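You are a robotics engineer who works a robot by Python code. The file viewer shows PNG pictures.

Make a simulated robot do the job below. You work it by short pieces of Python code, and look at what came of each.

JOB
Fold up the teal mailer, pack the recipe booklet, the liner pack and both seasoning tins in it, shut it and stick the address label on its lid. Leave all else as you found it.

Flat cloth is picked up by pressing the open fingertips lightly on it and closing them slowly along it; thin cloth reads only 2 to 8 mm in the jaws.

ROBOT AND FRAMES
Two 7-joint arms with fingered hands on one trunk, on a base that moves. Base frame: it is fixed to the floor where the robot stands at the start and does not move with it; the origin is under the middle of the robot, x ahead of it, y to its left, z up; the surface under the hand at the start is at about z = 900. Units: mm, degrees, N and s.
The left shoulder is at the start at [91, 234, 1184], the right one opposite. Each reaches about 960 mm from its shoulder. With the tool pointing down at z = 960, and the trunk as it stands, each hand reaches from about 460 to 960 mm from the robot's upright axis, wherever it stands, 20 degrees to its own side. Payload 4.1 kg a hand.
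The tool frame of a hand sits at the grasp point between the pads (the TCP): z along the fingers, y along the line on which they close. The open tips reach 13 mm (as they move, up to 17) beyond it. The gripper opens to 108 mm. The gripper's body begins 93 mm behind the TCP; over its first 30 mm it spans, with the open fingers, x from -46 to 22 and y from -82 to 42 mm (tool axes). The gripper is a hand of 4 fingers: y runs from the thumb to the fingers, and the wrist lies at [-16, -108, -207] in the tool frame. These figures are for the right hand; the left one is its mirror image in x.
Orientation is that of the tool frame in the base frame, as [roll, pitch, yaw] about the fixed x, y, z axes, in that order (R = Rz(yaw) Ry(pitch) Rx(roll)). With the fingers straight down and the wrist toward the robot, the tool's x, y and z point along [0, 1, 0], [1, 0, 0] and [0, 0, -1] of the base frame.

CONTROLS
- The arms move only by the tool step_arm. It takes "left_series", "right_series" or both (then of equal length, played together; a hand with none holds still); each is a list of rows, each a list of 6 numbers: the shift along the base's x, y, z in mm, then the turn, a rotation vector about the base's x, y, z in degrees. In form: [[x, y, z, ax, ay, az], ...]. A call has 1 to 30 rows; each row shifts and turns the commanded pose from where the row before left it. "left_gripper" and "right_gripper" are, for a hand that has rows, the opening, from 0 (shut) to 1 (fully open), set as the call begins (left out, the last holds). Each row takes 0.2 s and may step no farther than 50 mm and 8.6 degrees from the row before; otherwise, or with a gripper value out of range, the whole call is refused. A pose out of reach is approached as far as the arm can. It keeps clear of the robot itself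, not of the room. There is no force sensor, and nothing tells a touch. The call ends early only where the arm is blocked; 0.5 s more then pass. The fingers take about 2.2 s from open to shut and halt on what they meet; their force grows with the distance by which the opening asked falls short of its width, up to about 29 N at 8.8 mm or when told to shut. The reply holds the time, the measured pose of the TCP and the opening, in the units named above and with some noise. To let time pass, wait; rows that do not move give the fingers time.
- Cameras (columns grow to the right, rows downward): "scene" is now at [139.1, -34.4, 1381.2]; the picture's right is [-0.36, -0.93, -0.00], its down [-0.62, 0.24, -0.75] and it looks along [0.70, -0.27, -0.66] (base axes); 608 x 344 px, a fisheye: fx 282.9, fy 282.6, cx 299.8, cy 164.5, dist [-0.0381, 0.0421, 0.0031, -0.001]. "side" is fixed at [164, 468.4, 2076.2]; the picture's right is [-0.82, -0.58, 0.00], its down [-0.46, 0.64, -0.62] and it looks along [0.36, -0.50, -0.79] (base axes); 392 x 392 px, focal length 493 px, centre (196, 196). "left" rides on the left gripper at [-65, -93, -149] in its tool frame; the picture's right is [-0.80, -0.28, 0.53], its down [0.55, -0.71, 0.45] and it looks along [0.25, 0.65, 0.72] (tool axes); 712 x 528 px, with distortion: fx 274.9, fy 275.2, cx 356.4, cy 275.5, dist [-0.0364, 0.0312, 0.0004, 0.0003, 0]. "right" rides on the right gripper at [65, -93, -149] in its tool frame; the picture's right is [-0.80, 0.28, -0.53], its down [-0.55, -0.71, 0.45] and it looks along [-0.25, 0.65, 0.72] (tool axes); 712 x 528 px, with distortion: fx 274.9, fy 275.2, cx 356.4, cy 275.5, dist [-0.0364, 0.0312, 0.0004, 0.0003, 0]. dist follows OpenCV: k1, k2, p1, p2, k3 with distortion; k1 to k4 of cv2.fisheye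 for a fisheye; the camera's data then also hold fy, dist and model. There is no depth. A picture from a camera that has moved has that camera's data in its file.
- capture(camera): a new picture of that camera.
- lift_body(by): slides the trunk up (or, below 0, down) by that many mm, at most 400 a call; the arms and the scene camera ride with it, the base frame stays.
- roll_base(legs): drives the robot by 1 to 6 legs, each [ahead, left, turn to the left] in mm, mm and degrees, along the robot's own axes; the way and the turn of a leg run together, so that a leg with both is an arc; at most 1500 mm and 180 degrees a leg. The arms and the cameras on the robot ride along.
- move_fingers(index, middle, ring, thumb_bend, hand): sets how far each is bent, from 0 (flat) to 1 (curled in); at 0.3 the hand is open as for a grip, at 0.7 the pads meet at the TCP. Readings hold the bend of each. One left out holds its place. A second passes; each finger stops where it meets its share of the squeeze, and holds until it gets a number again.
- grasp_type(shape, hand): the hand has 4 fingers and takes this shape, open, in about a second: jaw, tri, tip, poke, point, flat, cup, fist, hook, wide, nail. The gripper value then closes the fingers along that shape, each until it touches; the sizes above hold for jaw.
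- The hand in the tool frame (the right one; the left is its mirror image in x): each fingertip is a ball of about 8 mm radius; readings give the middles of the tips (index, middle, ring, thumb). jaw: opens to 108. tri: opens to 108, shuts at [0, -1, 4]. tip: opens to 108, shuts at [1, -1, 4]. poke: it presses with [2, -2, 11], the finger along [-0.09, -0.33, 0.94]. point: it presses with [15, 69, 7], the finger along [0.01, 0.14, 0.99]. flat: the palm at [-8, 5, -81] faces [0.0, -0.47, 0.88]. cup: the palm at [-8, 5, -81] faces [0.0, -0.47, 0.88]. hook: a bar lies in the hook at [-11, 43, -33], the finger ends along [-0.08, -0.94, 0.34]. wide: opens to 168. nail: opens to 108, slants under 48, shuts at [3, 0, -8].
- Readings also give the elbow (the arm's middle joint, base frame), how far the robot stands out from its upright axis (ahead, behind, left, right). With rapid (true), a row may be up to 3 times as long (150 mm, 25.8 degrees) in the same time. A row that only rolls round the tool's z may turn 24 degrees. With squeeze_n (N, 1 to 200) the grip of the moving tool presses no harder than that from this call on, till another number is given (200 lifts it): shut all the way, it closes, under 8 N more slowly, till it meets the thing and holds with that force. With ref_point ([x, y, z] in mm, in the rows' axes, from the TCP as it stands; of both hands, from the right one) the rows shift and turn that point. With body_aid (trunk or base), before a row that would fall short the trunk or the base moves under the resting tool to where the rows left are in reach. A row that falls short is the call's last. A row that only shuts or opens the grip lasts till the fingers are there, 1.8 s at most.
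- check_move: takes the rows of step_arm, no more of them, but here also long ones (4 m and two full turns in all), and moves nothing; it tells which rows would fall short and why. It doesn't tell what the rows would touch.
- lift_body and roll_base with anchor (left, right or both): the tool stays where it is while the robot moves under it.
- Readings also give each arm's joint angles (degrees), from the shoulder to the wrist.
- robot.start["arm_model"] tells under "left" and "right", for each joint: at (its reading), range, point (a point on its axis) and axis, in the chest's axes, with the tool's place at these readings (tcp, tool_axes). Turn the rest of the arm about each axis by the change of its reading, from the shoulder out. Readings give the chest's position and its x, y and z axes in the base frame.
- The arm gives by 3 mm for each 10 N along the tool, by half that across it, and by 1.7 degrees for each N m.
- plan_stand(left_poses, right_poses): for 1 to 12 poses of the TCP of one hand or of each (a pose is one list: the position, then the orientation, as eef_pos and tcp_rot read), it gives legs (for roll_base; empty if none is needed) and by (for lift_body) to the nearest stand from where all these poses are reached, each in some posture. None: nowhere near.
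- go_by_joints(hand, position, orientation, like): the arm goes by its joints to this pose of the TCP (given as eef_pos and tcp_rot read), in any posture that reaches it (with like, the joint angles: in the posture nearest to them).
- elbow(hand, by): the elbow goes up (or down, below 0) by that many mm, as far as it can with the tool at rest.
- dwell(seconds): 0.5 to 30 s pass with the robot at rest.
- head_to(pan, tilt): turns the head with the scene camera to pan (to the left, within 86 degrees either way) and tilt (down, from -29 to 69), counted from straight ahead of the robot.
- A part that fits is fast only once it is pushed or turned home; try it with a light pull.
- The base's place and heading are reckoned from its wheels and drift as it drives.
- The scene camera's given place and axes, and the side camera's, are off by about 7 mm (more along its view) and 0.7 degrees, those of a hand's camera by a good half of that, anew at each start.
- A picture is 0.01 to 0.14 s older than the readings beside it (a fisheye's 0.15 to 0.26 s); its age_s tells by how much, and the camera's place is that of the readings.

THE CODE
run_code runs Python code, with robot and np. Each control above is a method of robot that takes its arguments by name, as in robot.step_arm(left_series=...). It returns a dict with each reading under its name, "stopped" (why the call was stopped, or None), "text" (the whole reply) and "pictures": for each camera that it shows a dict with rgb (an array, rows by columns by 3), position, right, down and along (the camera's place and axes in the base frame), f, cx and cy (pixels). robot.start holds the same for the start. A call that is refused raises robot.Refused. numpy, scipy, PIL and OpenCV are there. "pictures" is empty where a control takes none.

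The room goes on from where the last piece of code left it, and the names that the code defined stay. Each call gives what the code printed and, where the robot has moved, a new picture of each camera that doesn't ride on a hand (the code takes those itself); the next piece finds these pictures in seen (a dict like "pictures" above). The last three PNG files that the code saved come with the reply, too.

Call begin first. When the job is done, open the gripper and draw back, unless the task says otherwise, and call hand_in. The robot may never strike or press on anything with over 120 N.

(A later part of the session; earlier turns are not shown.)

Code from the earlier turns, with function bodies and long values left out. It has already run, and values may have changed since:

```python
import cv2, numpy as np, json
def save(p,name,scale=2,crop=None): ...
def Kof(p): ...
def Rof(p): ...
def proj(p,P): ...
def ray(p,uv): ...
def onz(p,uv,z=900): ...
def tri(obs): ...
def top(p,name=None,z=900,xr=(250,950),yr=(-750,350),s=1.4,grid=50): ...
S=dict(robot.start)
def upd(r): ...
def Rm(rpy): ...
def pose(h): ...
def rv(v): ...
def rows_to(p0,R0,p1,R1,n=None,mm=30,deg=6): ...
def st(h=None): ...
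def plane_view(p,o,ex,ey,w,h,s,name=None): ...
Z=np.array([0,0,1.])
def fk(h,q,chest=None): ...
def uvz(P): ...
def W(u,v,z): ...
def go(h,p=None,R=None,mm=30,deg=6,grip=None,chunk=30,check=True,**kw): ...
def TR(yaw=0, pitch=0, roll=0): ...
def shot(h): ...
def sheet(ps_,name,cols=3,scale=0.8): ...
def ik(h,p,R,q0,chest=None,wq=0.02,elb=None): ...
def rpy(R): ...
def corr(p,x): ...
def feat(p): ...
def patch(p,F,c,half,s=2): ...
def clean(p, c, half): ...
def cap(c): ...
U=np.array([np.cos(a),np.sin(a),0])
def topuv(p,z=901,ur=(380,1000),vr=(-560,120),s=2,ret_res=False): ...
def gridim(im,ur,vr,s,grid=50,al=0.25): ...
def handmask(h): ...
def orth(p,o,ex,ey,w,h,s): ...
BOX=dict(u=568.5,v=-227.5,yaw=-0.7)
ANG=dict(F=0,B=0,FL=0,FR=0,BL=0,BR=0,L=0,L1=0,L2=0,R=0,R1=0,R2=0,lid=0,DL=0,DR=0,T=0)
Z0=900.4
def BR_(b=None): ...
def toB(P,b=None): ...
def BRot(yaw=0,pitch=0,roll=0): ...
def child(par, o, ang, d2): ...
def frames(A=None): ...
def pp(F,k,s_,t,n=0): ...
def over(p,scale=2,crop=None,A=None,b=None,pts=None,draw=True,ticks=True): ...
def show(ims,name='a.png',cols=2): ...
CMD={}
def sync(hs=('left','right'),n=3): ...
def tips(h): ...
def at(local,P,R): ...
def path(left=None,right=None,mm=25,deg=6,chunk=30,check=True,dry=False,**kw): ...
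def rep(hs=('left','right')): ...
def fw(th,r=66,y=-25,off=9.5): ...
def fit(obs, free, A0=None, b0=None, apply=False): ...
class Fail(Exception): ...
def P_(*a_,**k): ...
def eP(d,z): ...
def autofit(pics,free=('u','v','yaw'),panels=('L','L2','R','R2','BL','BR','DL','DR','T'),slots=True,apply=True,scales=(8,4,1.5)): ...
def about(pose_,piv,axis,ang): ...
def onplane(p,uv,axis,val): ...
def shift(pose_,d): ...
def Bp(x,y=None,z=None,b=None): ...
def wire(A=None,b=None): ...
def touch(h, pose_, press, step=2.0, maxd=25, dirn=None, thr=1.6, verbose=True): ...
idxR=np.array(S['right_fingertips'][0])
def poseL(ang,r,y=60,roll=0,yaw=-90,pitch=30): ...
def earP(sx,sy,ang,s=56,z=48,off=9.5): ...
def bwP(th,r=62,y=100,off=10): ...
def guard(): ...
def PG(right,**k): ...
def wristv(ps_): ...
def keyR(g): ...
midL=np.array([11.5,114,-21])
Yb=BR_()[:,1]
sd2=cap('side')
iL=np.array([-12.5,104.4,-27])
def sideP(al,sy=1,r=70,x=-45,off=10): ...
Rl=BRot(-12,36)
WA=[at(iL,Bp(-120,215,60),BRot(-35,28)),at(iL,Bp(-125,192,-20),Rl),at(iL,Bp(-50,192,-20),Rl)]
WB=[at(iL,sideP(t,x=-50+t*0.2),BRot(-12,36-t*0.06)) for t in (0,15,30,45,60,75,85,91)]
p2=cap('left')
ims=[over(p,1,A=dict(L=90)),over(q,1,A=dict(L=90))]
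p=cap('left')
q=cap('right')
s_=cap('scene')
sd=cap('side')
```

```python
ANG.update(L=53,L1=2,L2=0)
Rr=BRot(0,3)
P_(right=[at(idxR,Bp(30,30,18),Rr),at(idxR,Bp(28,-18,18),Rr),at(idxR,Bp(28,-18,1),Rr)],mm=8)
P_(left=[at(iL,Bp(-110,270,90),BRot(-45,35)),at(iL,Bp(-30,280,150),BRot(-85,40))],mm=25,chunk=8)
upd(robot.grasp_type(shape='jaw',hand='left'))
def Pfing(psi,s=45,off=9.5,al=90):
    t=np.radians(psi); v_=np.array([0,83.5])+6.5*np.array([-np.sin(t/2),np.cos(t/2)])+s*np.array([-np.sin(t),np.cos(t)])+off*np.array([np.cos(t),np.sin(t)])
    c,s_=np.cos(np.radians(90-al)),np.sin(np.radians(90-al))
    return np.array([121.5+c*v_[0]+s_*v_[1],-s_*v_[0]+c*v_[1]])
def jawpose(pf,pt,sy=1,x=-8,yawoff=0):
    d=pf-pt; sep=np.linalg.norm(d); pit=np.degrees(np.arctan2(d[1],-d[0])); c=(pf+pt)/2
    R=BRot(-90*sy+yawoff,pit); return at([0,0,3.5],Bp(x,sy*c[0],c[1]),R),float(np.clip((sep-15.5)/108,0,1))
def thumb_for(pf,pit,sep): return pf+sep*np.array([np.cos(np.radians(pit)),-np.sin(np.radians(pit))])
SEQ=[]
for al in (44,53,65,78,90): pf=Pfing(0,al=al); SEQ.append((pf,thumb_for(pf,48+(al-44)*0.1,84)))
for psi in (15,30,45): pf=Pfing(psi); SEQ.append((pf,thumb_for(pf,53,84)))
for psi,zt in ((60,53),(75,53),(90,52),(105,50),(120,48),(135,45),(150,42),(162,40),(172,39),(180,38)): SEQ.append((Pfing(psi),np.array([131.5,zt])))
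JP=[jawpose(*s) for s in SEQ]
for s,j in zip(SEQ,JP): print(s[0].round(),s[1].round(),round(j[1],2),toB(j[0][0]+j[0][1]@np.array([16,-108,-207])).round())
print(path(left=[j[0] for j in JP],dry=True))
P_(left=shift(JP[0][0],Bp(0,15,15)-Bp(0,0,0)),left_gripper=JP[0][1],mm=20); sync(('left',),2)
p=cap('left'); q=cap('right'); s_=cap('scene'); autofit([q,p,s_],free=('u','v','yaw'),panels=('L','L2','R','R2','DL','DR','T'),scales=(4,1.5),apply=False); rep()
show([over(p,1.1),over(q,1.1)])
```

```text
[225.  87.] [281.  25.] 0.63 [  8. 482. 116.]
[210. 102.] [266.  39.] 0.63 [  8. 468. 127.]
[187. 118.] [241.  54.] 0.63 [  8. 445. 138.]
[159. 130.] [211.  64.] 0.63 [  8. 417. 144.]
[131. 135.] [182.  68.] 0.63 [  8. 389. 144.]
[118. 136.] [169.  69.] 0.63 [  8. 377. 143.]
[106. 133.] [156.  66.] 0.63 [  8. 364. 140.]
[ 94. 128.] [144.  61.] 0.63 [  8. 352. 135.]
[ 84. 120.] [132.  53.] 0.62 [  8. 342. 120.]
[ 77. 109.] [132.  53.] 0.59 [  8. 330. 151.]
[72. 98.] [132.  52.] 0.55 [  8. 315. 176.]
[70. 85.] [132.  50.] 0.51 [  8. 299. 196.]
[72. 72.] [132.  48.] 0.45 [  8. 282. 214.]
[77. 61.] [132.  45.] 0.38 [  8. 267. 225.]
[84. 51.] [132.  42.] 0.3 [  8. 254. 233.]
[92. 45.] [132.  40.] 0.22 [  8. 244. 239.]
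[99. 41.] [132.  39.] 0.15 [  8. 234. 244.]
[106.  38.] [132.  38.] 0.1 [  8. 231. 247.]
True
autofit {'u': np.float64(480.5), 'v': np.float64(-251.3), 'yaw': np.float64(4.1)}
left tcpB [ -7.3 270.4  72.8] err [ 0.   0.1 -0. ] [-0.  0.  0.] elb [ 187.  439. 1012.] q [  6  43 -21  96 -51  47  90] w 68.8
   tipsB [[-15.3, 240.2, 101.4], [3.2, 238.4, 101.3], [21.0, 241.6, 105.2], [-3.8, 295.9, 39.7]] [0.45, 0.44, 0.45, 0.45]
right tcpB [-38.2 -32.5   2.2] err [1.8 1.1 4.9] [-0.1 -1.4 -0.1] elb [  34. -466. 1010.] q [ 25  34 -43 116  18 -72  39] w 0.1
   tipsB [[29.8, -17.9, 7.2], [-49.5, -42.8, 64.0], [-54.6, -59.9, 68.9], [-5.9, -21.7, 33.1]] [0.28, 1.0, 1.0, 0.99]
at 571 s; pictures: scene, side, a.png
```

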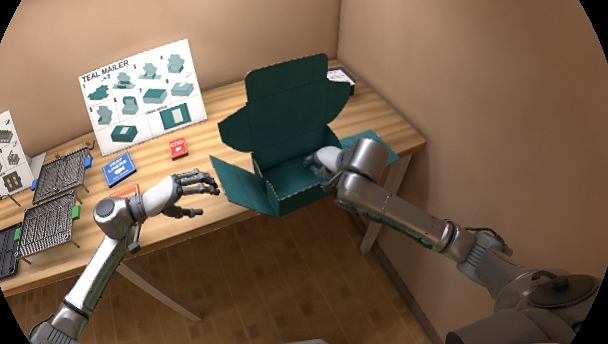

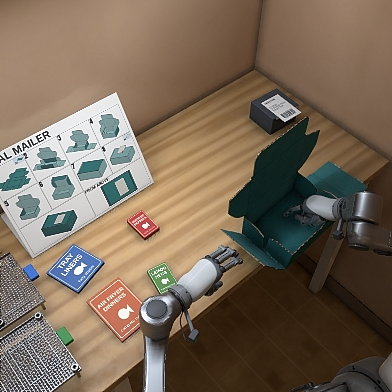

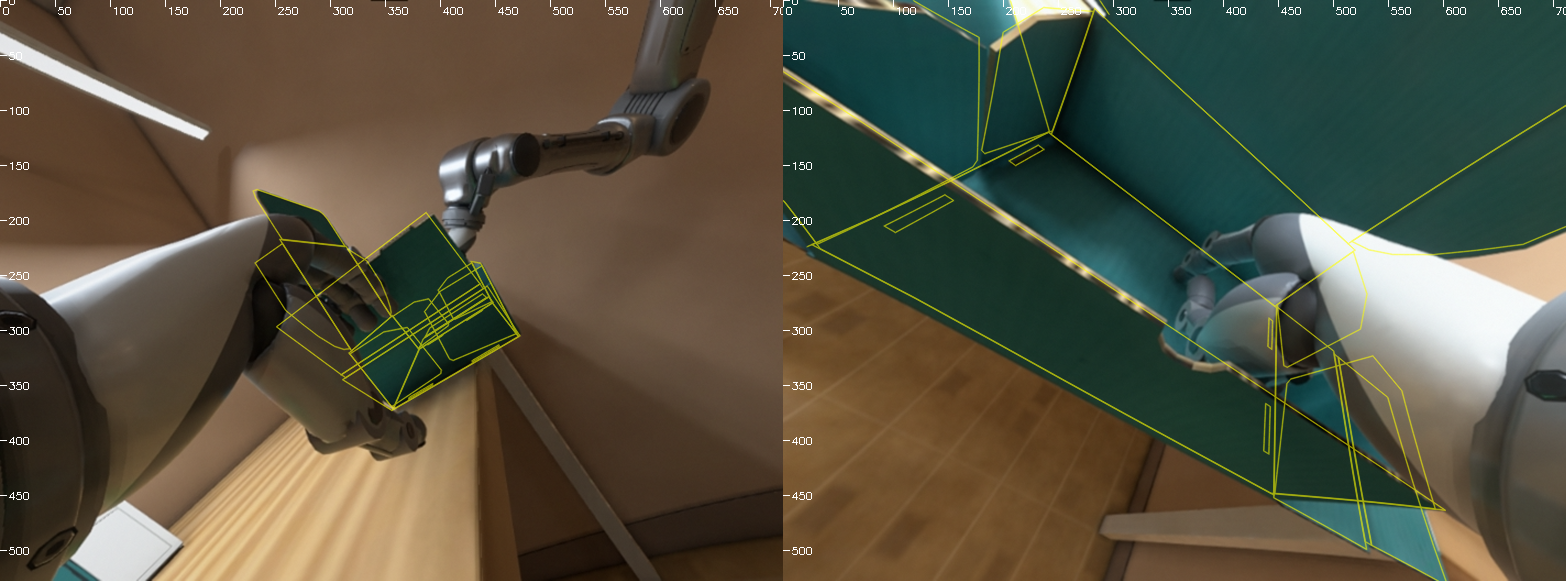

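```python
def runJ(h,J,mm=7):
    for ps_,g in J:
        if h=='right': guard()
        P_(**{h:ps_,h+'_gripper':g},mm=mm,deg=3,check=False)
runJ('left',JP[:8]); upd(robot.dwell(seconds=0.5)); p=cap('left'); q=cap('right'); rep()
ims=[over(p,1,A=dict(L=90,L1=22,L2=22)),over(q,1,A=dict(L=90,L1=22,L2=22))]
runJ('left',JP[8:11]); upd(robot.dwell(seconds=0.5)); p=cap('left'); q=cap('right'); rep()
show(ims+[over(p,1,A=dict(L=90,L1=45,L2=45)),over(q,1,A=dict(L=90,L1=45,L2=45))])
```

```text
left tcpB [ -7.6 123.5  95.7] err [ 0.4  1.5 -0.9] [-0.   0.3  0.1] elb [240. 343. 984.] q [ 18  30 -30  92 -58  37  94] w 68.4
   tipsB [[-16.9, 95.1, 127.1], [2.4, 95.1, 125.8], [20.7, 97.6, 130.4], [-4.4, 146.0, 60.4]] [0.44, 0.45, 0.45, 0.45]
right tcpB [-37.8 -32.4   2.4] err [2.2 1.2 5.1] [-0.1 -1.4  0. ] elb [  34. -466. 1010.] q [ 25  34 -43 116  18 -72  39] w 0.0
   tipsB [[28.8, -17.2, 7.7], [-49.1, -42.7, 64.2], [-54.2, -59.8, 69.1], [-5.6, -21.5, 33.3]] [0.28, 1.0, 1.0, 0.99]
left tcpB [ -7.7 103.3  77.6] err [ 0.3 -0.5  0. ] [-0.4 -0.   0.2] elb [ 313.  362. 1048.] q [ 31  40 -45  94 -70  28 116] w 59.2
   tipsB [[-16.5, 71.9, 97.9], [0.9, 70.6, 98.3], [20.4, 73.1, 100.8], [-3.6, 130.2, 52.1]] [0.48, 0.48, 0.48, 0.49]
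right tcpB [-37.8 -32.6   1.8] err [2.2 1.  4.5] [-0.2 -1.4  0. ] elb [  34. -466. 1010.] q [ 25  34 -43 116  18 -72  39] w 103.8
   tipsB [[29.4, -17.7, 8.6], [-49.0, -42.8, 63.6], [-54.1, -59.9, 68.6], [-5.5, -21.6, 32.7]] [0.28, 1.0, 1.0, 0.99]
at 584 s; pictures: scene, side, a.png
```

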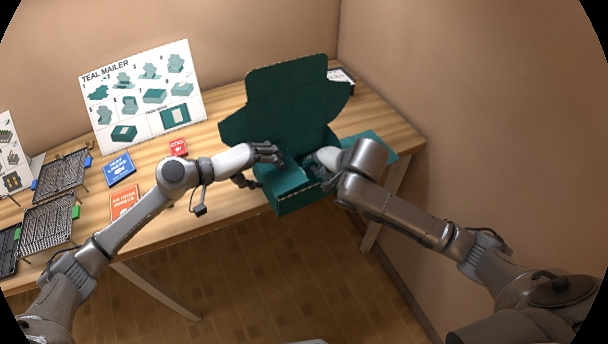

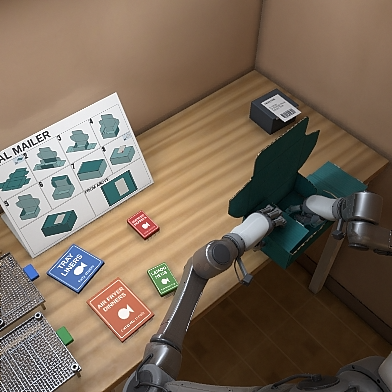

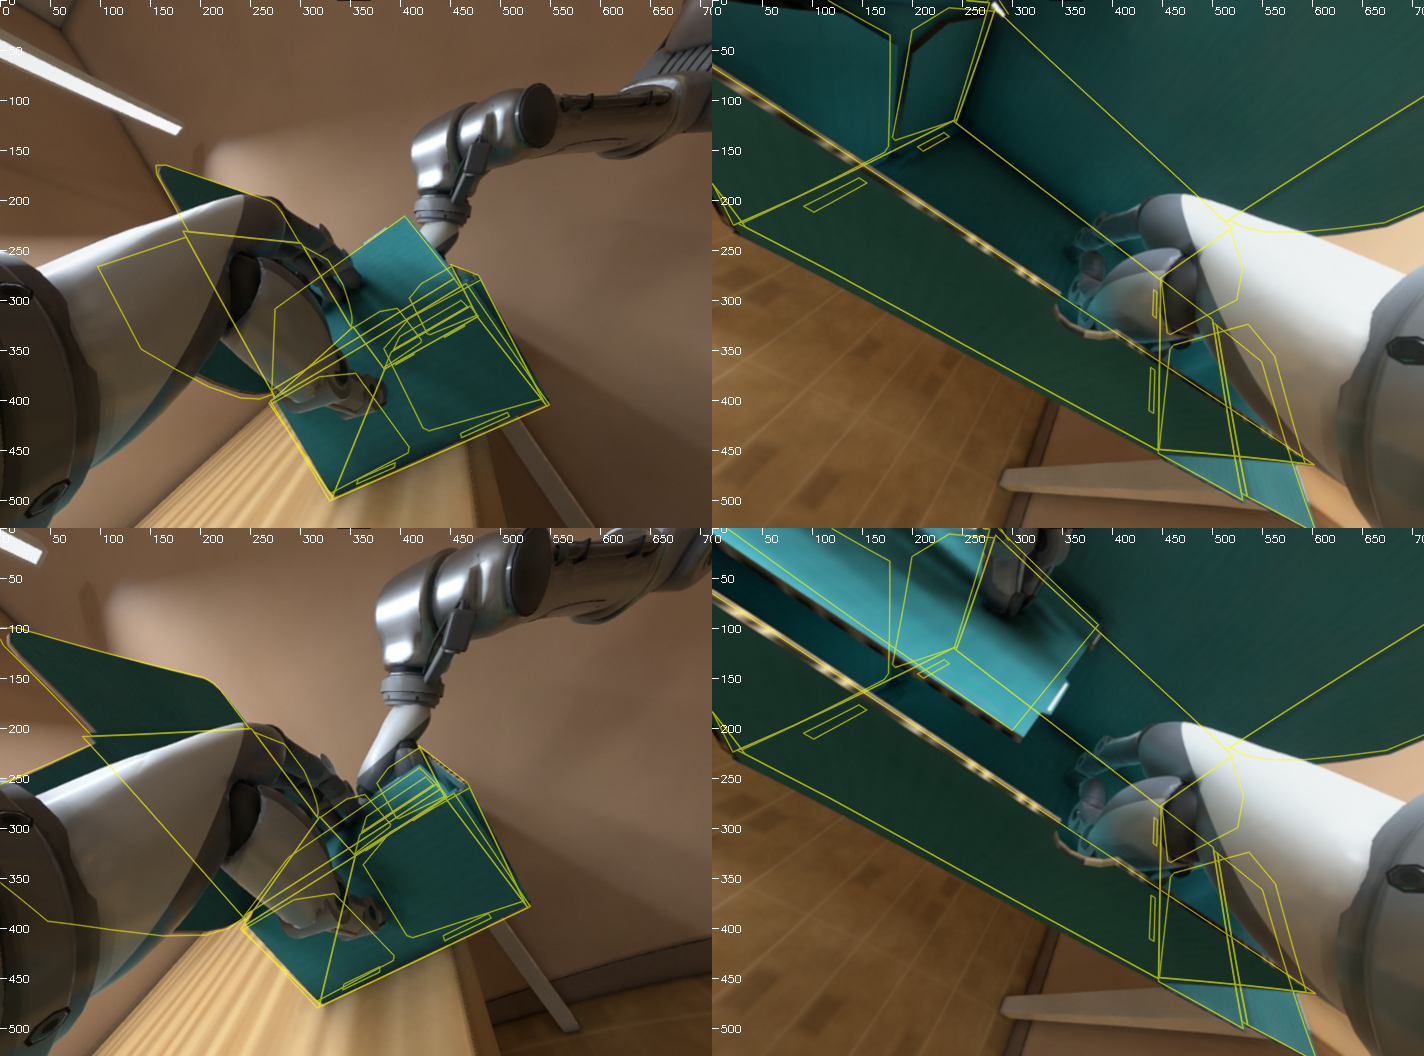

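```python
runJ('left',JP[11:15]); upd(robot.dwell(seconds=0.5)); q=cap('right'); rep(['left'])
ims=[over(q,1.6,(0,0,400,300),A=dict(L=90,L1=75,L2=75))]
runJ('left',JP[15:]); upd(robot.dwell(seconds=0.8)); q=cap('right'); p=cap('left'); rep()
show(ims+[over(q,1.6,(0,0,400,300),A=dict(L=90,L1=90,L2=90)),over(p,1.6,(200,150,600,450),A=dict(L=90,L1=90,L2=90))],cols=3)
```

```text
left tcpB [ -9.8 107.2  50.2] err [-1.8 -1.5  0.3] [ 0.1 -0.1  0. ] elb [ 402.  327. 1168.] q [ 55  46 -64  93 -94  37 157] w 29.3
   tipsB [[-18.4, 85.5, 49.7], [0.6, 83.9, 50.1], [17.2, 86.6, 53.8], [-8.9, 126.8, 43.4]] [0.6, 0.59, 0.6, 0.59]
left tcpB [ -9.4 114.5  47.1] err [-1.4 -4.1  5.4] [-0.9 -0.2 -0.2] elb [ 414.  308. 1188.] q [ 60  45 -68  92 -97  45 163] w 20.4
   tipsB [[-17.4, 97.6, 44.2], [-0.4, 95.4, 44.8], [17.0, 96.9, 49.2], [-9.8, 128.6, 44.0]] [0.64, 0.63, 0.64, 0.63]
right tcpB [-38.8 -32.    1.5] err [1.2 1.6 4.2] [-0.2 -1.4  0.3] elb [  34. -466. 1008.] q [ 25  34 -43 116  18 -72  39] w 103.7
   tipsB [[28.9, -16.4, 7.8], [-50.0, -42.3, 63.3], [-55.0, -59.4, 68.3], [-6.6, -20.9, 32.4]] [0.28, 1.0, 1.0, 0.99]
at 592 s; pictures: scene, side, a.png
```

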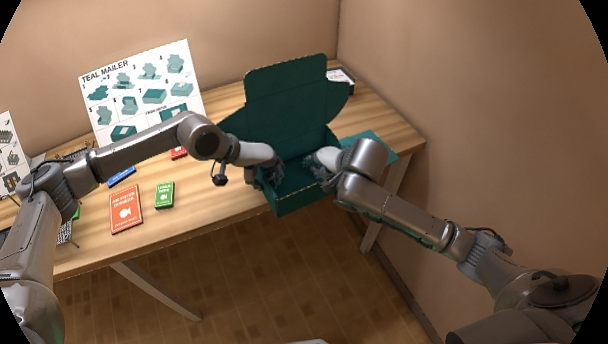

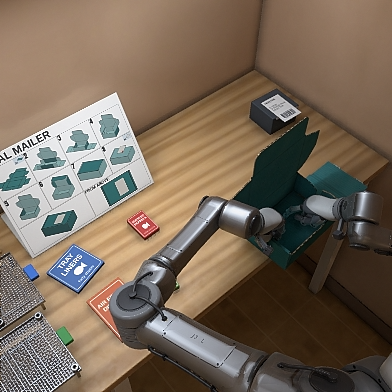

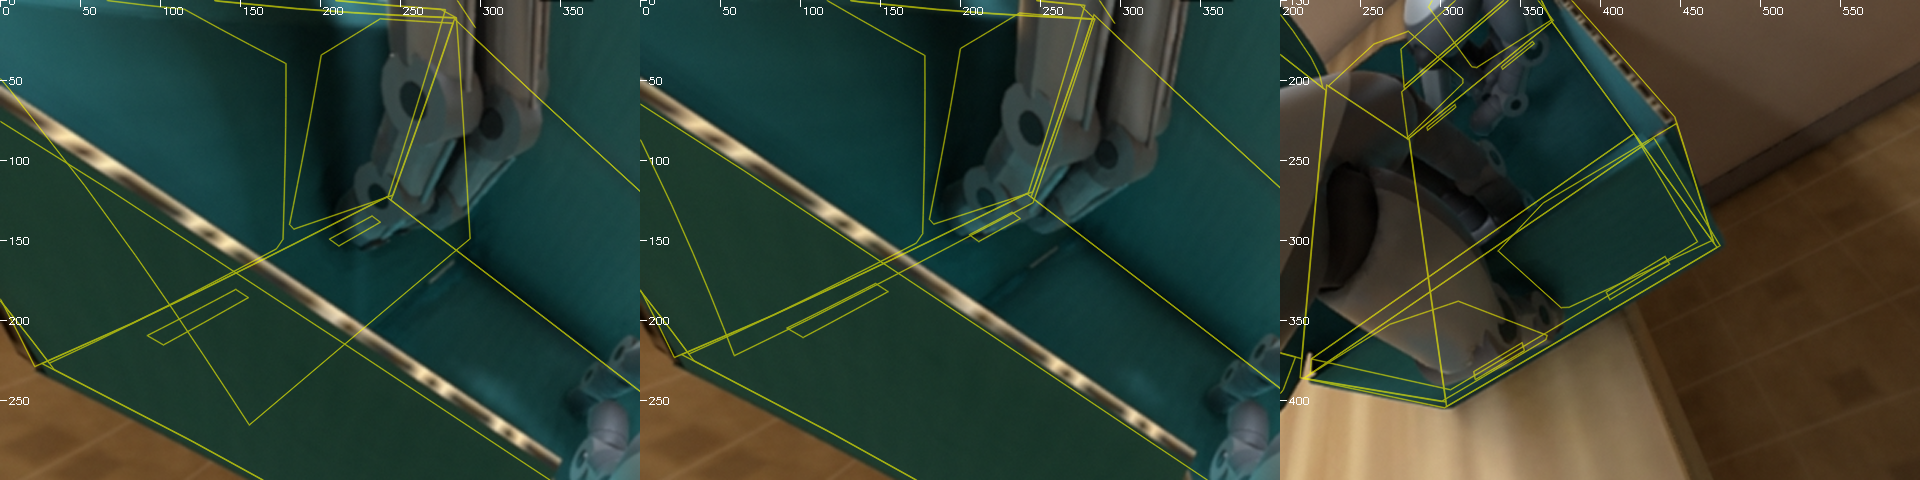

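```python
print(onplane(q,((1042-640)/1.6,257/1.6),2,2),onplane(q,((1030-640)/1.6,267/1.6),2,2))
Xb=BR_()[:,0]
(ps_,g)=jawpose(np.array([104.5,47.5]),np.array([130.5,42]))
P_(left=ps_,left_gripper=0.0,mm=3,deg=2,check=False); upd(robot.dwell(seconds=1)); rep(['left']); q=cap('right'); p=cap('left')
show([over(q,2.2,(100,50,400,270),A=dict(L=90,L1=90,L2=90)),over(p,2.2,(220,200,520,420),draw=False)])
```

```text
[41.5 89.8  2. ] [30.1 89.3  2. ]
left tcpB [ -9.  116.5  48.1] err [-1.  -1.7 -0.1] [ 0.  -0.1  0.1] elb [ 394.  341. 1161.] q [ 53  47 -64  94 -93  36 155] w 18.4
   tipsB [[-17.5, 99.1, 48.5], [-0.1, 98.3, 48.0], [17.3, 98.5, 52.1], [-9.2, 129.5, 44.3]] [0.63, 0.62, 0.63, 0.63]
at 595 s; pictures: scene, side, a.png
```

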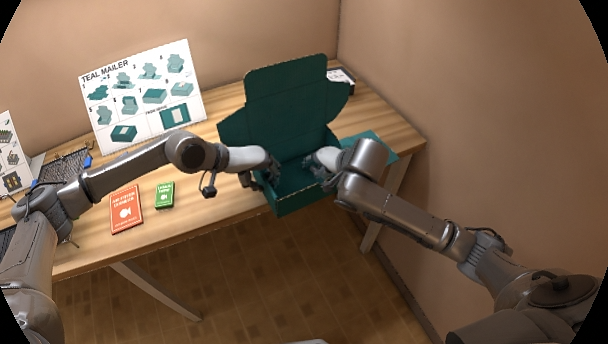

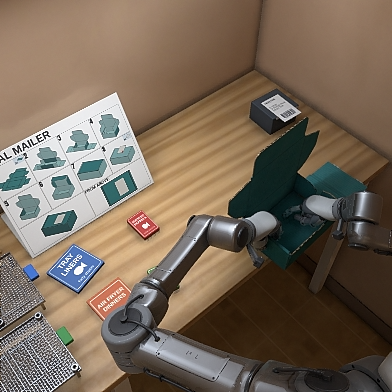

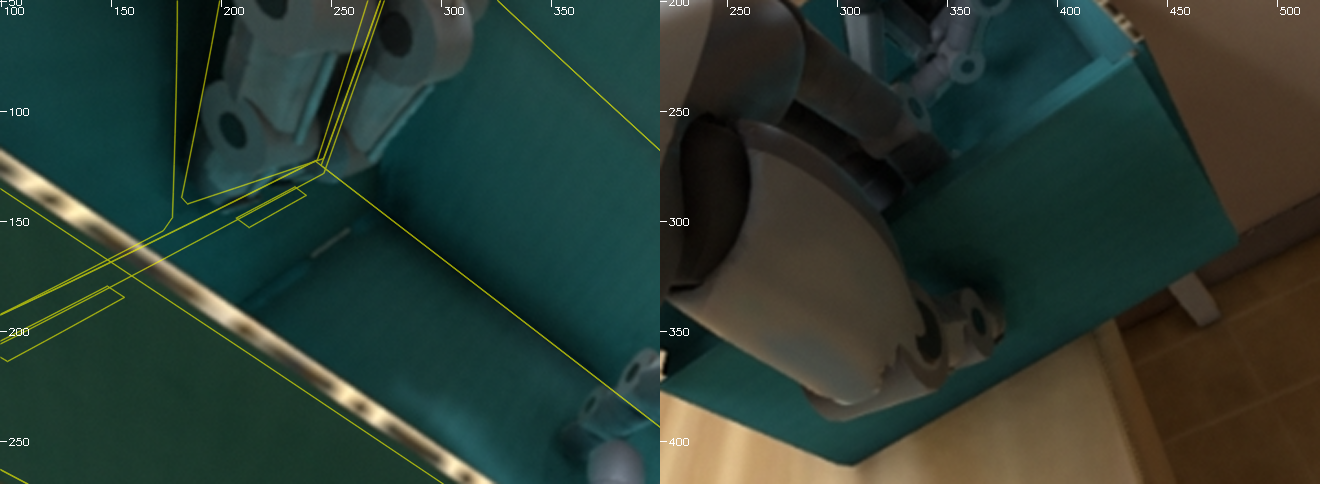

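```python
J=[jawpose(np.array([88,49]),np.array([131,44])),jawpose(np.array([78,36]),np.array([131.5,36])),jawpose(np.array([73,24]),np.array([132,29]))]
runJ('left',J,mm=5); upd(robot.dwell(seconds=0.5)); rep(['left']); q=cap('right'); ims=[over(q,2.2,(100,50,400,270),A=dict(L=90,L1=90,L2=90))]
J=[jawpose(np.array([82,19]),np.array([132,27])),jawpose(np.array([90,18]),np.array([131.5,25]))]
runJ('left',J,mm=4); upd(robot.dwell(seconds=0.5)); rep(['left'])
ps_,g=jawpose(np.array([100,19]),np.array([131,24]))
P_(left=ps_,left_gripper=0.0,mm=2,deg=2,check=False); upd(robot.dwell(seconds=1)); rep(); q=cap('right'); p=cap('left')
show(ims+[over(q,2.2,(100,50,400,270),A=dict(L=90,L1=90,L2=90)),over(p,2.2,(220,200,520,420),draw=False)],cols=3)
```

```text
left tcpB [ -9.9 101.9  28.7] err [-1.9 -0.3 -1.3] [-0.2 -0.3  0. ] elb [ 429.  270. 1193.] q [  63   40  -70   88 -100   50  167] w 42.8
   tipsB [[-18.6, 72.8, 21.5], [-0.7, 73.0, 22.0], [17.2, 71.7, 26.2], [-7.2, 132.2, 27.8]] [0.53, 0.54, 0.54, 0.54]
left tcpB [ -9.7 108.4  26.6] err [-1.7 -1.7  1.6] [-0.1 -0.2 -0.1] elb [ 428.  258. 1202.] q [  65   39  -72   86 -100   54  168] w 27.9
   tipsB [[-18.5, 88.4, 19.1], [0.2, 88.3, 18.5], [17.7, 90.3, 23.5], [-8.9, 129.3, 26.8]] [0.6, 0.6, 0.62, 0.6]
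left tcpB [ -9.  114.9  25.4] err [-1.  -0.1  0.4] [-0.1 -0.1  0.1] elb [ 428.  264. 1202.] q [  64   40  -72   87 -100   54  168] w 11.2
   tipsB [[-15.7, 104.5, 19.5], [1.5, 104.1, 22.0], [18.0, 103.7, 25.4], [-10.3, 124.0, 26.6]] [0.68, 0.69, 0.69, 0.66]
right tcpB [-38.3 -33.3   1.9] err [1.7 0.3 4.6] [-0.2 -1.5 -0.1] elb [  32. -463. 1008.] q [ 25  34 -43 116  18 -72  39] w 0.0
   tipsB [[29.5, -18.2, 7.4], [-49.7, -43.5, 63.7], [-54.9, -60.6, 68.7], [-6.2, -22.4, 32.8]] [0.28, 1.0, 1.0, 0.99]
at 604 s; pictures: scene, side, a.png
```

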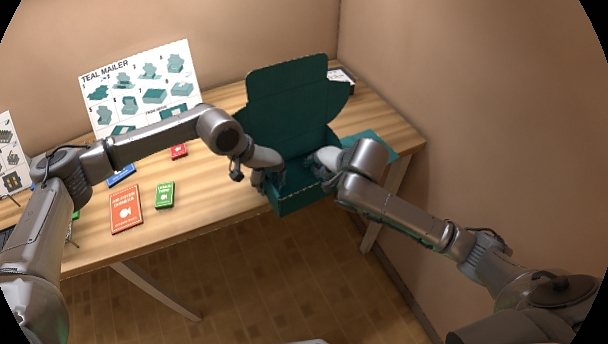

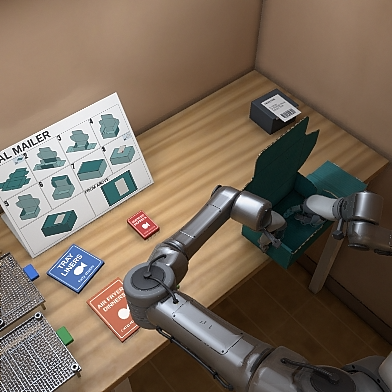

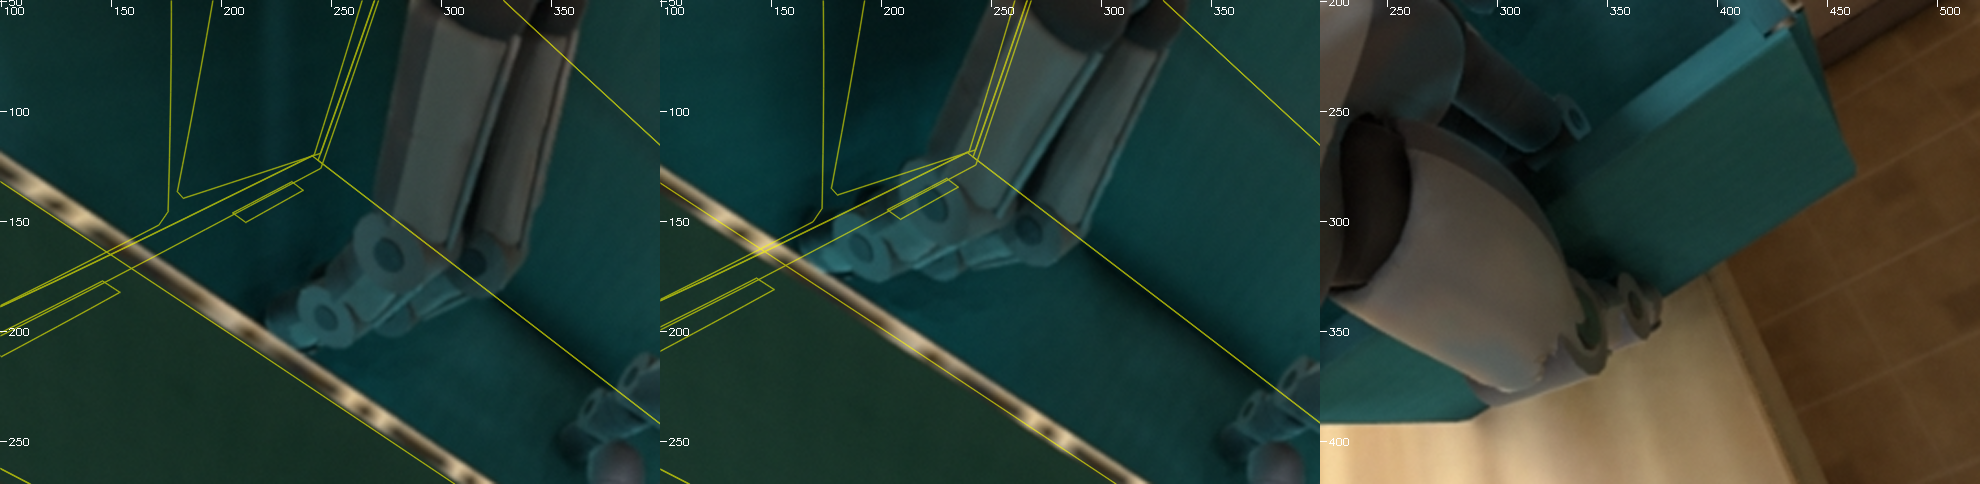

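```python
upd(robot.step_arm(left_series=[[0]*6],left_gripper=0.35)); upd(robot.dwell(seconds=0.5)); q=cap('right')
G=CMD['left']
P_(left=[shift(G,40*Z),(Bp(-8,118,125),BRot(-85,0)),(Bp(-10,100,150),BRot(-60,0))],mm=15); upd(robot.dwell(seconds=0.5))
q2=cap('right'); p=cap('left'); s_=cap('scene'); ANG.update(L=90,L1=90,L2=90)
autofit([q2,p,s_],free=('u','v','yaw'),panels=('R','R2','DL','DR','T'),slots=False,scales=(4,1.5),apply=False)
def bright(p,g=0.6):
    q=dict(p); q['rgb']=(255*(p['rgb']/255.)**g).astype(np.uint8); return q
show([over(bright(q2),2,(0,0,400,300),draw=False),over(bright(p),2,(280,180,680,480),draw=False)])
```

```text
autofit {'u': np.float64(481.2), 'v': np.float64(-254.2), 'yaw': np.float64(4.9)}
at 610 s; pictures: scene, side, a.png
```

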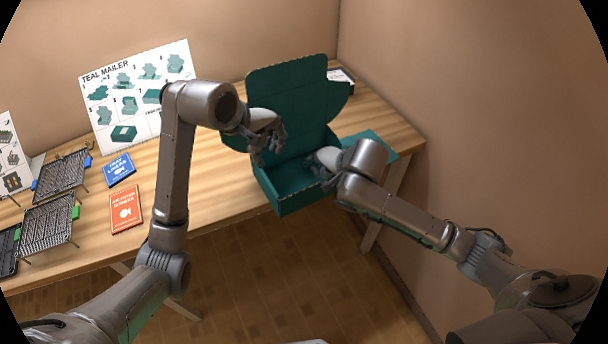

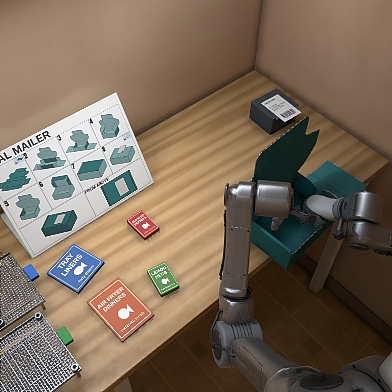

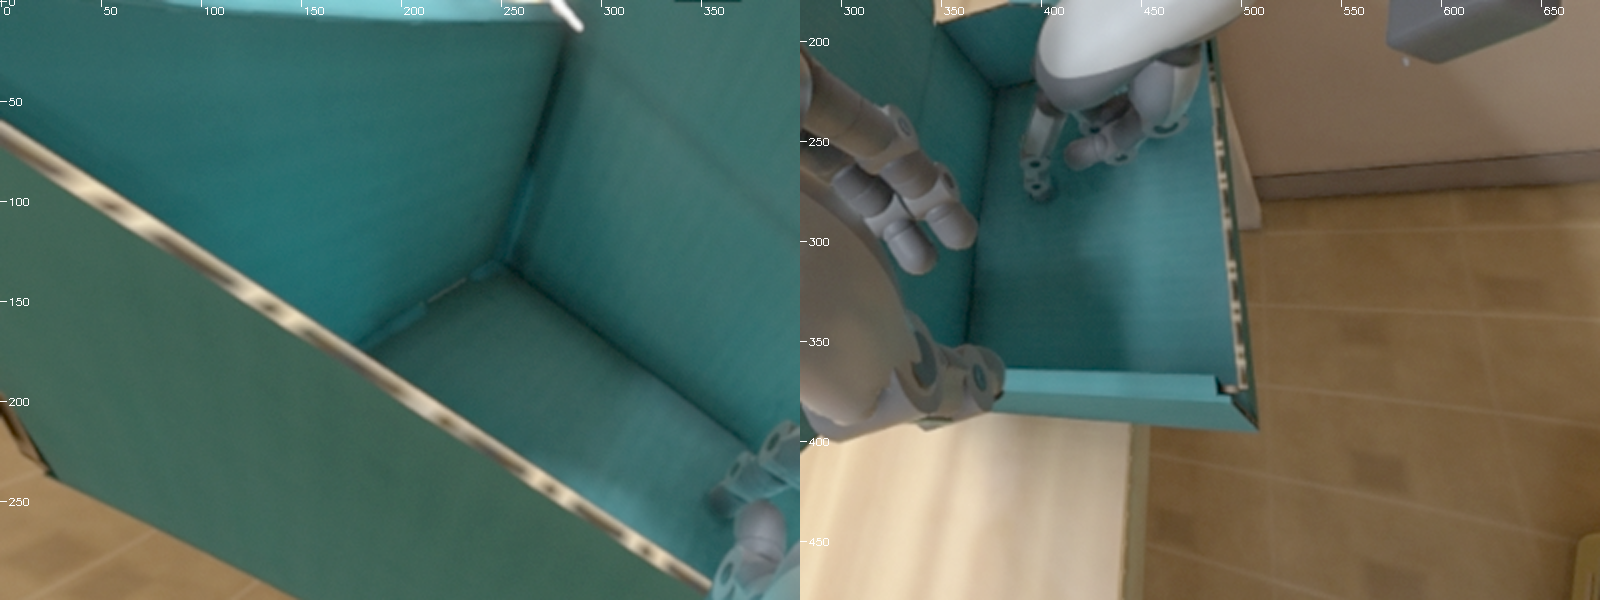

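```python
BOX.update(u=481.2,v=-254.2,yaw=4.9)
print(onplane(q2,(213,152.5),2,0.8),onplane(q2,(233.5,140.5),2,0.8))
show([over(bright(q2),6,(160,100,300,190)),over(bright(q2),6,(160,100,300,190),draw=False),over(bright(p),2.4,(300,190,650,415))],cols=2)
```

```text
[ 30.  114.3   0.8] [ 56.  113.9   0.8]
at 610 s; pictures: a.png
```

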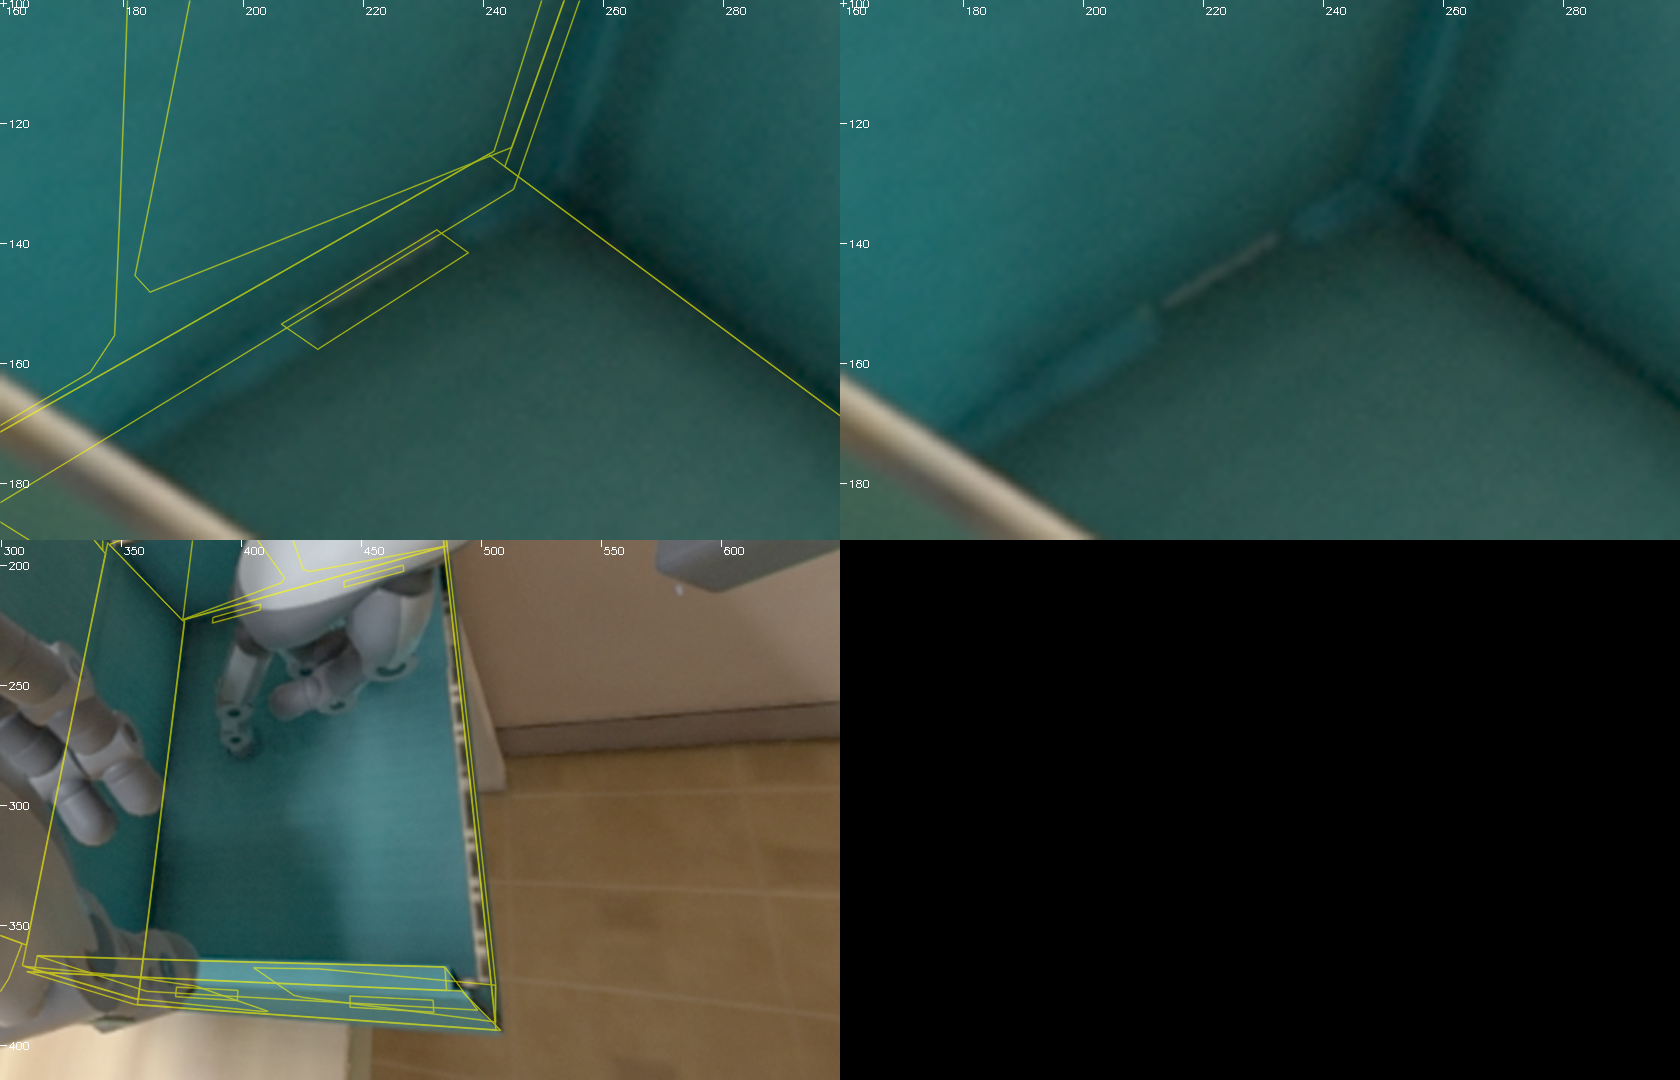

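```python
rep(['left'])
P_(right=[at(idxR,Bp(28,-18,25),Rr),at(idxR,Bp(22,-20,130),Rr)],mm=20)
PG([at(idxR,Bp(-20,-170,140),BRot(20,8))])
Pn=Bp(-20,300,230); Rn=BRot(-70,10)
P_(left=(Pn,Rn)); q1=np.array(S['left_joint angles']); print(q1)
q2_,e=ik('left',Pn,Rn,list(q1[:4])+[q1[4]+180,-q1[5],q1[6]-180]); print(q2_.round(),e)
for s in np.linspace(0,1,7):
    t,T,P,A=fk('left',q1+(q2_-q1)*s); print(toB(t).round(),uvz(P[3]).round())
```

```text
left tcpB [ -7.5 104.2 149.5] err [-1.3 -0.6 -0.5] [ 0.   0.  -0.2] elb [ 299.  144. 1010.] q [  38    5   -7  109 -154  106  173] w 36.4
   tipsB [[-2.4, 76.4, 144.3], [14.2, 85.2, 145.6], [29.5, 93.4, 149.5], [-18.9, 128.9, 147.0]] [0.56, 0.56, 0.56, 0.56]
[  29.3   27.2   12.7  125.8 -117.4  108.   170.3]
[  29.   22.    3.  143.   60. -114.    8.] 6.987334259432177
[-24. 302. 230.] [ 305.  312. 1021.]
[-97. 234. 385.] [ 304.  306. 1018.]
[-127.  293.  559.] [ 302.  300. 1015.]
[-29. 381. 633.] [ 301.  295. 1012.]
[ 99. 368. 554.] [ 300.  289. 1010.]
[ 99. 291. 381.] [ 298.  283. 1007.]
[-15. 299. 230.] [ 297.  277. 1004.]
at 618 s; pictures: scene, side
```

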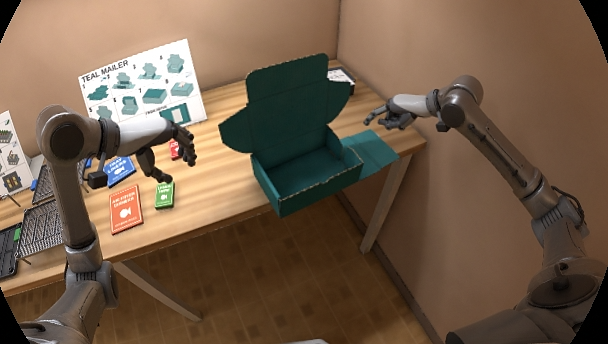

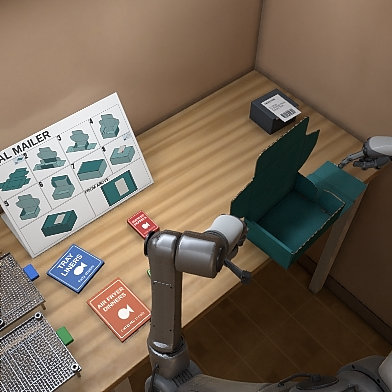

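```python
q2_,e=ik('left',Pn,Rn,[80,60,-95,130,40,-50,70]); print(q2_.round(),e)
for s in np.linspace(0,1,7):
    t,T,P,A=fk('left',q1+(q2_-q1)*s); print(toB(t).round(),uvz(P[3]).round())
try:
    upd(robot.go_by_joints(hand='left',position=[float(x) for x in Pn],orientation=rpy(Rn),like=[float(x) for x in q2_]))
except robot.Refused as ex: print(ex)
sync(); rep()
```

```text
[ 107.   88. -126.  143.   31.  -20.   66.] 0.034672211059444624
[-24. 302. 230.] [ 305.  312. 1021.]
[-138.  220.  290.] [ 371.  324. 1102.]
[-253.  216.  316.] [ 408.  339. 1193.]
[-306.  217.  346.] [ 417.  362. 1282.]
[-269.  182.  356.] [ 399.  394. 1361.]
[-143.  181.  313.] [ 359.  434. 1421.]
[-20. 300. 230.] [ 303.  479. 1453.]
left tcpB [-20.1 299.4 229.4] err [-0.  -0.  -0.1] [-0.  0. -0.] elb [ 300.  482. 1452.] q [ 108   88 -126  144   32  -20   66] w 36.4
   tipsB [[-19.8, 272.1, 228.8], [-1.4, 277.1, 230.2], [14.8, 283.5, 234.0], [-27.3, 324.7, 222.2]] [0.56, 0.56, 0.56, 0.56]
right tcpB [ -74.3 -207.   131.6] err [ 0. -0.  0.] [-0. -0. -0.] elb [ -28. -581. 1129.] q [ 26  59 -19 115  69 -63  -1] w 103.4
   tipsB [[-16.4, -168.6, 141.5], [-85.5, -221.5, 192.6], [-84.8, -239.4, 197.3], [-49.8, -186.3, 164.5]] [0.28, 1.0, 1.0, 0.99]
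at 623 s; pictures: scene, side
```

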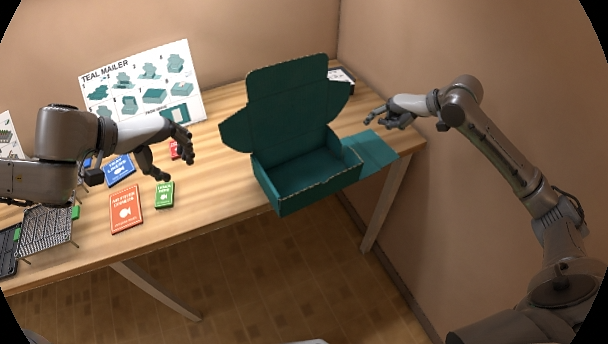

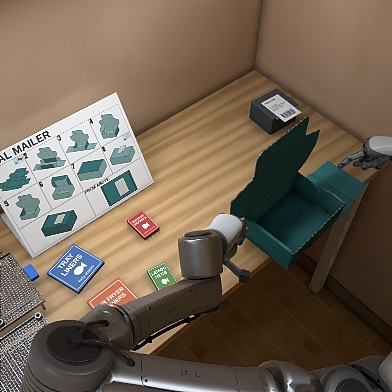

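```python
P_(left=[(Bp(5,200,150),BRot(-85,5)),(Bp(5,118,125),BRot(-90,0))],left_gripper=0.4)
p=cap('left'); q=cap('right'); autofit([q,p,cap('scene')],free=('u','v','yaw'),panels=('R','R2','DL','DR','T'),slots=False,scales=(4,1.5))
P_(left=(Bp(5,118,52),BRot(-90,0)),mm=15)
upd(robot.step_arm(left_series=[[0]*6],left_gripper=0.0,squeeze_n=20)); upd(robot.dwell(seconds=0.5)); rep(['left'])
G=CMD['left']; c0=Bp(0,0,0); c1=W(480,-110,Z0); dy=-1-BOX['yaw']
P_(left=[shift(about(G,c0,Z,dy*s),(c1-c0)*s) for s in (0.25,0.5,0.75,1)],mm=12)
BOX.update(u=480,v=-110,yaw=-1)
p=cap('left'); q=cap('right'); s_=cap('scene'); sd=cap('side'); autofit([q,p,s_,sd],free=('u','v','yaw'),panels=('R','R2','DL','DR','T'),slots=False,scales=(14,8,4,1.5))
show([over(q,1.1),over(s_,2.2,(140,20,420,284))])
```

```text
autofit {'u': np.float64(479.3), 'v': np.float64(-252.2), 'yaw': np.float64(5.0)}
left tcpB [  5.1 120.2  54.1] err [0.1 2.2 2.1] [ 0.  -0.4 -0.5] elb [ 442.  246. 1371.] q [  94   46 -122  111   36  -11   59] w 4.7
   tipsB [[-3.7, 112.6, 50.3], [14.3, 110.6, 49.7], [31.2, 111.5, 52.7], [3.7, 132.2, 51.5]] [0.7, 0.69, 0.7, 0.67]
autofit {'u': np.float64(486.2), 'v': np.float64(-105.0), 'yaw': np.float64(2.1)}
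at 634 s; pictures: scene, side, a.png
```

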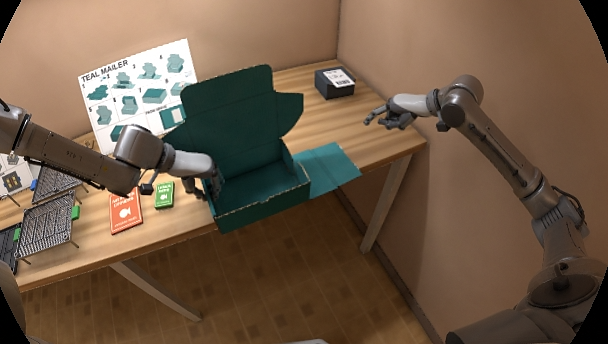

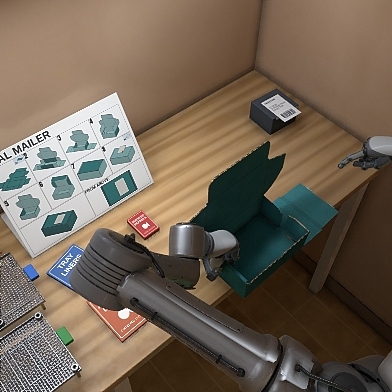

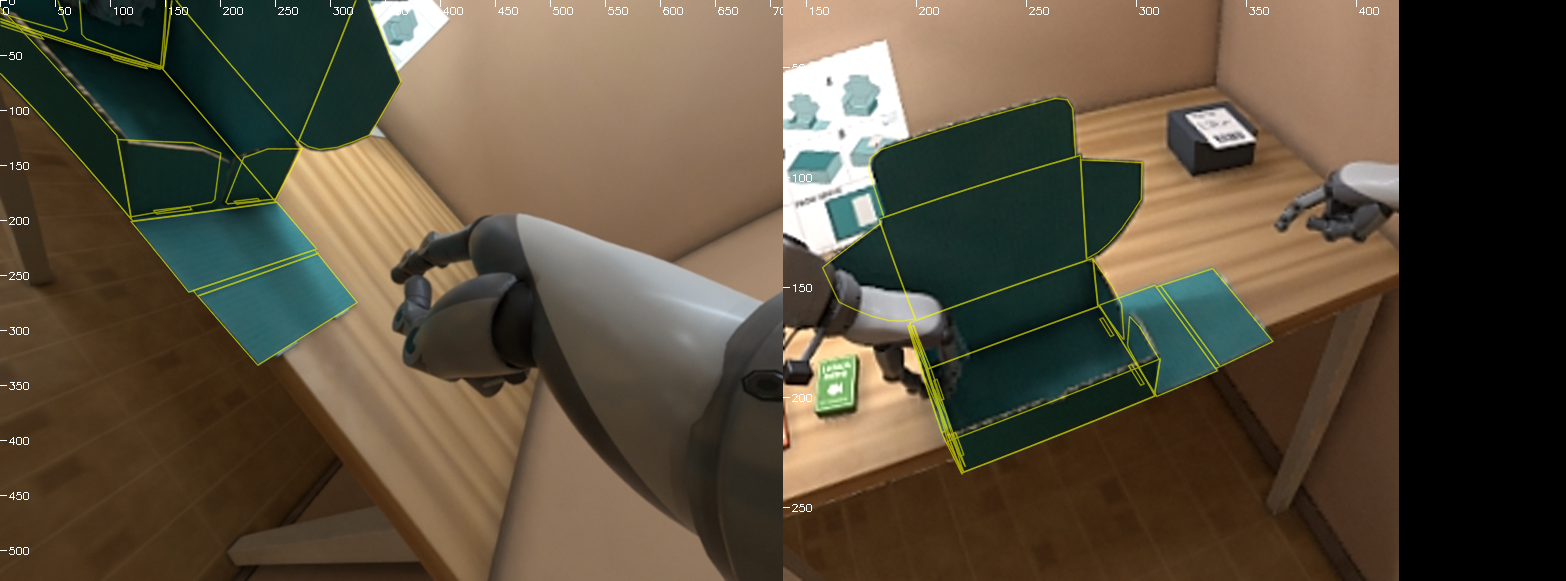

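```python
P_(left=shift(CMD['left'],-9*U),mm=4); BOX['u']-=9
upd(robot.step_arm(left_series=[[0]*6],left_gripper=0.4)); upd(robot.dwell(seconds=0.5))
P_(left=shift(CMD['left'],70*Z),mm=15); P_(left=(Bp(0,38,122),BRot(-80,0)),left_gripper=0.7,squeeze_n=200)
p=cap('left'); q=cap('right'); autofit([q,p,cap('scene')],free=('u','v','yaw'),panels=('R','R2','DL','DR','T'),slots=False,scales=(8,4,1.5))
Rl=BRot(-80,0)
P_(left=(Bp(2,38,30),Rl),mm=20); sync(('left',)); P_(left=(Bp(2,38,8.5),Rl),mm=5); upd(robot.dwell(seconds=0.5)); rep(['left'])
upd(robot.grasp_type(shape='flat',hand='right')); upd(robot.dwell(seconds=0.5)); iR=np.array(S['right_fingertips'][0]); print(S['right_fingertips'])
Rr=BRot(12,36)
WA=[at(iR,Bp(-90,-270,110),BRot(18,22)),at(iR,Bp(-125,-215,50),BRot(15,32)),at(iR,Bp(-125,-192,-20),Rr),at(iR,Bp(-53,-192,-20),Rr)]
WB=[at(iR,sideP(t,-1,x=-53+t*0.22),BRot(12,36-t*0.06)) for t in (0,15,30,45,60,75,85,91)]
print(path(right=WA+WB,dry=True))
PG(WA[:3],mm=20); sync(('right',),2); PG(WA[3],mm=15); rep(['right']); p=cap('left'); q=cap('right')
ANG['F']=88; show([over(p,1.1),over(q,1.1)])
```

```text
autofit {'u': np.float64(478.1), 'v': np.float64(-104.0), 'yaw': np.float64(4.0)}
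left tcpB [ 3.5 37.3 14.7] err [ 1.5 -0.7  6.2] [-0.2 -0.4  0. ] elb [ 430.  326. 1318.] q [  82   54 -116  114   24  -19   65] w 75.0
   tipsB [[3.9, -8.8, 10.8], [21.5, -5.2, 11.0], [39.3, -3.2, 14.2], [0.4, 83.3, 12.1]] [0.42, 0.43, 0.42, 0.42]
[[13.4, 103.3, -25.7], [-12.4, 109.7, -15.7], [-35.4, 104.5, -26.3], [14.4, 56.2, -32.6]]
True
elbow [ -25. -584. 1128.] -> [ -12. -557. 1086.]
right tcpB [-129.1 -222.7 -103.6] err [-11.9  -3.4  -2.1] [-0.1 -3.2 -0.6] elb [-174. -360.  934.] q [-10  23 -17 111  54 -22 -36] w 103.4
   tipsB [[-69.3, -196.6, -18.4], [-54.6, -215.0, -21.0], [-57.6, -244.5, -16.9], [-109.9, -204.2, -46.7]] [0.0, 0.03, 0.0, 0.7]
at 657 s; pictures: scene, side, a.png
```

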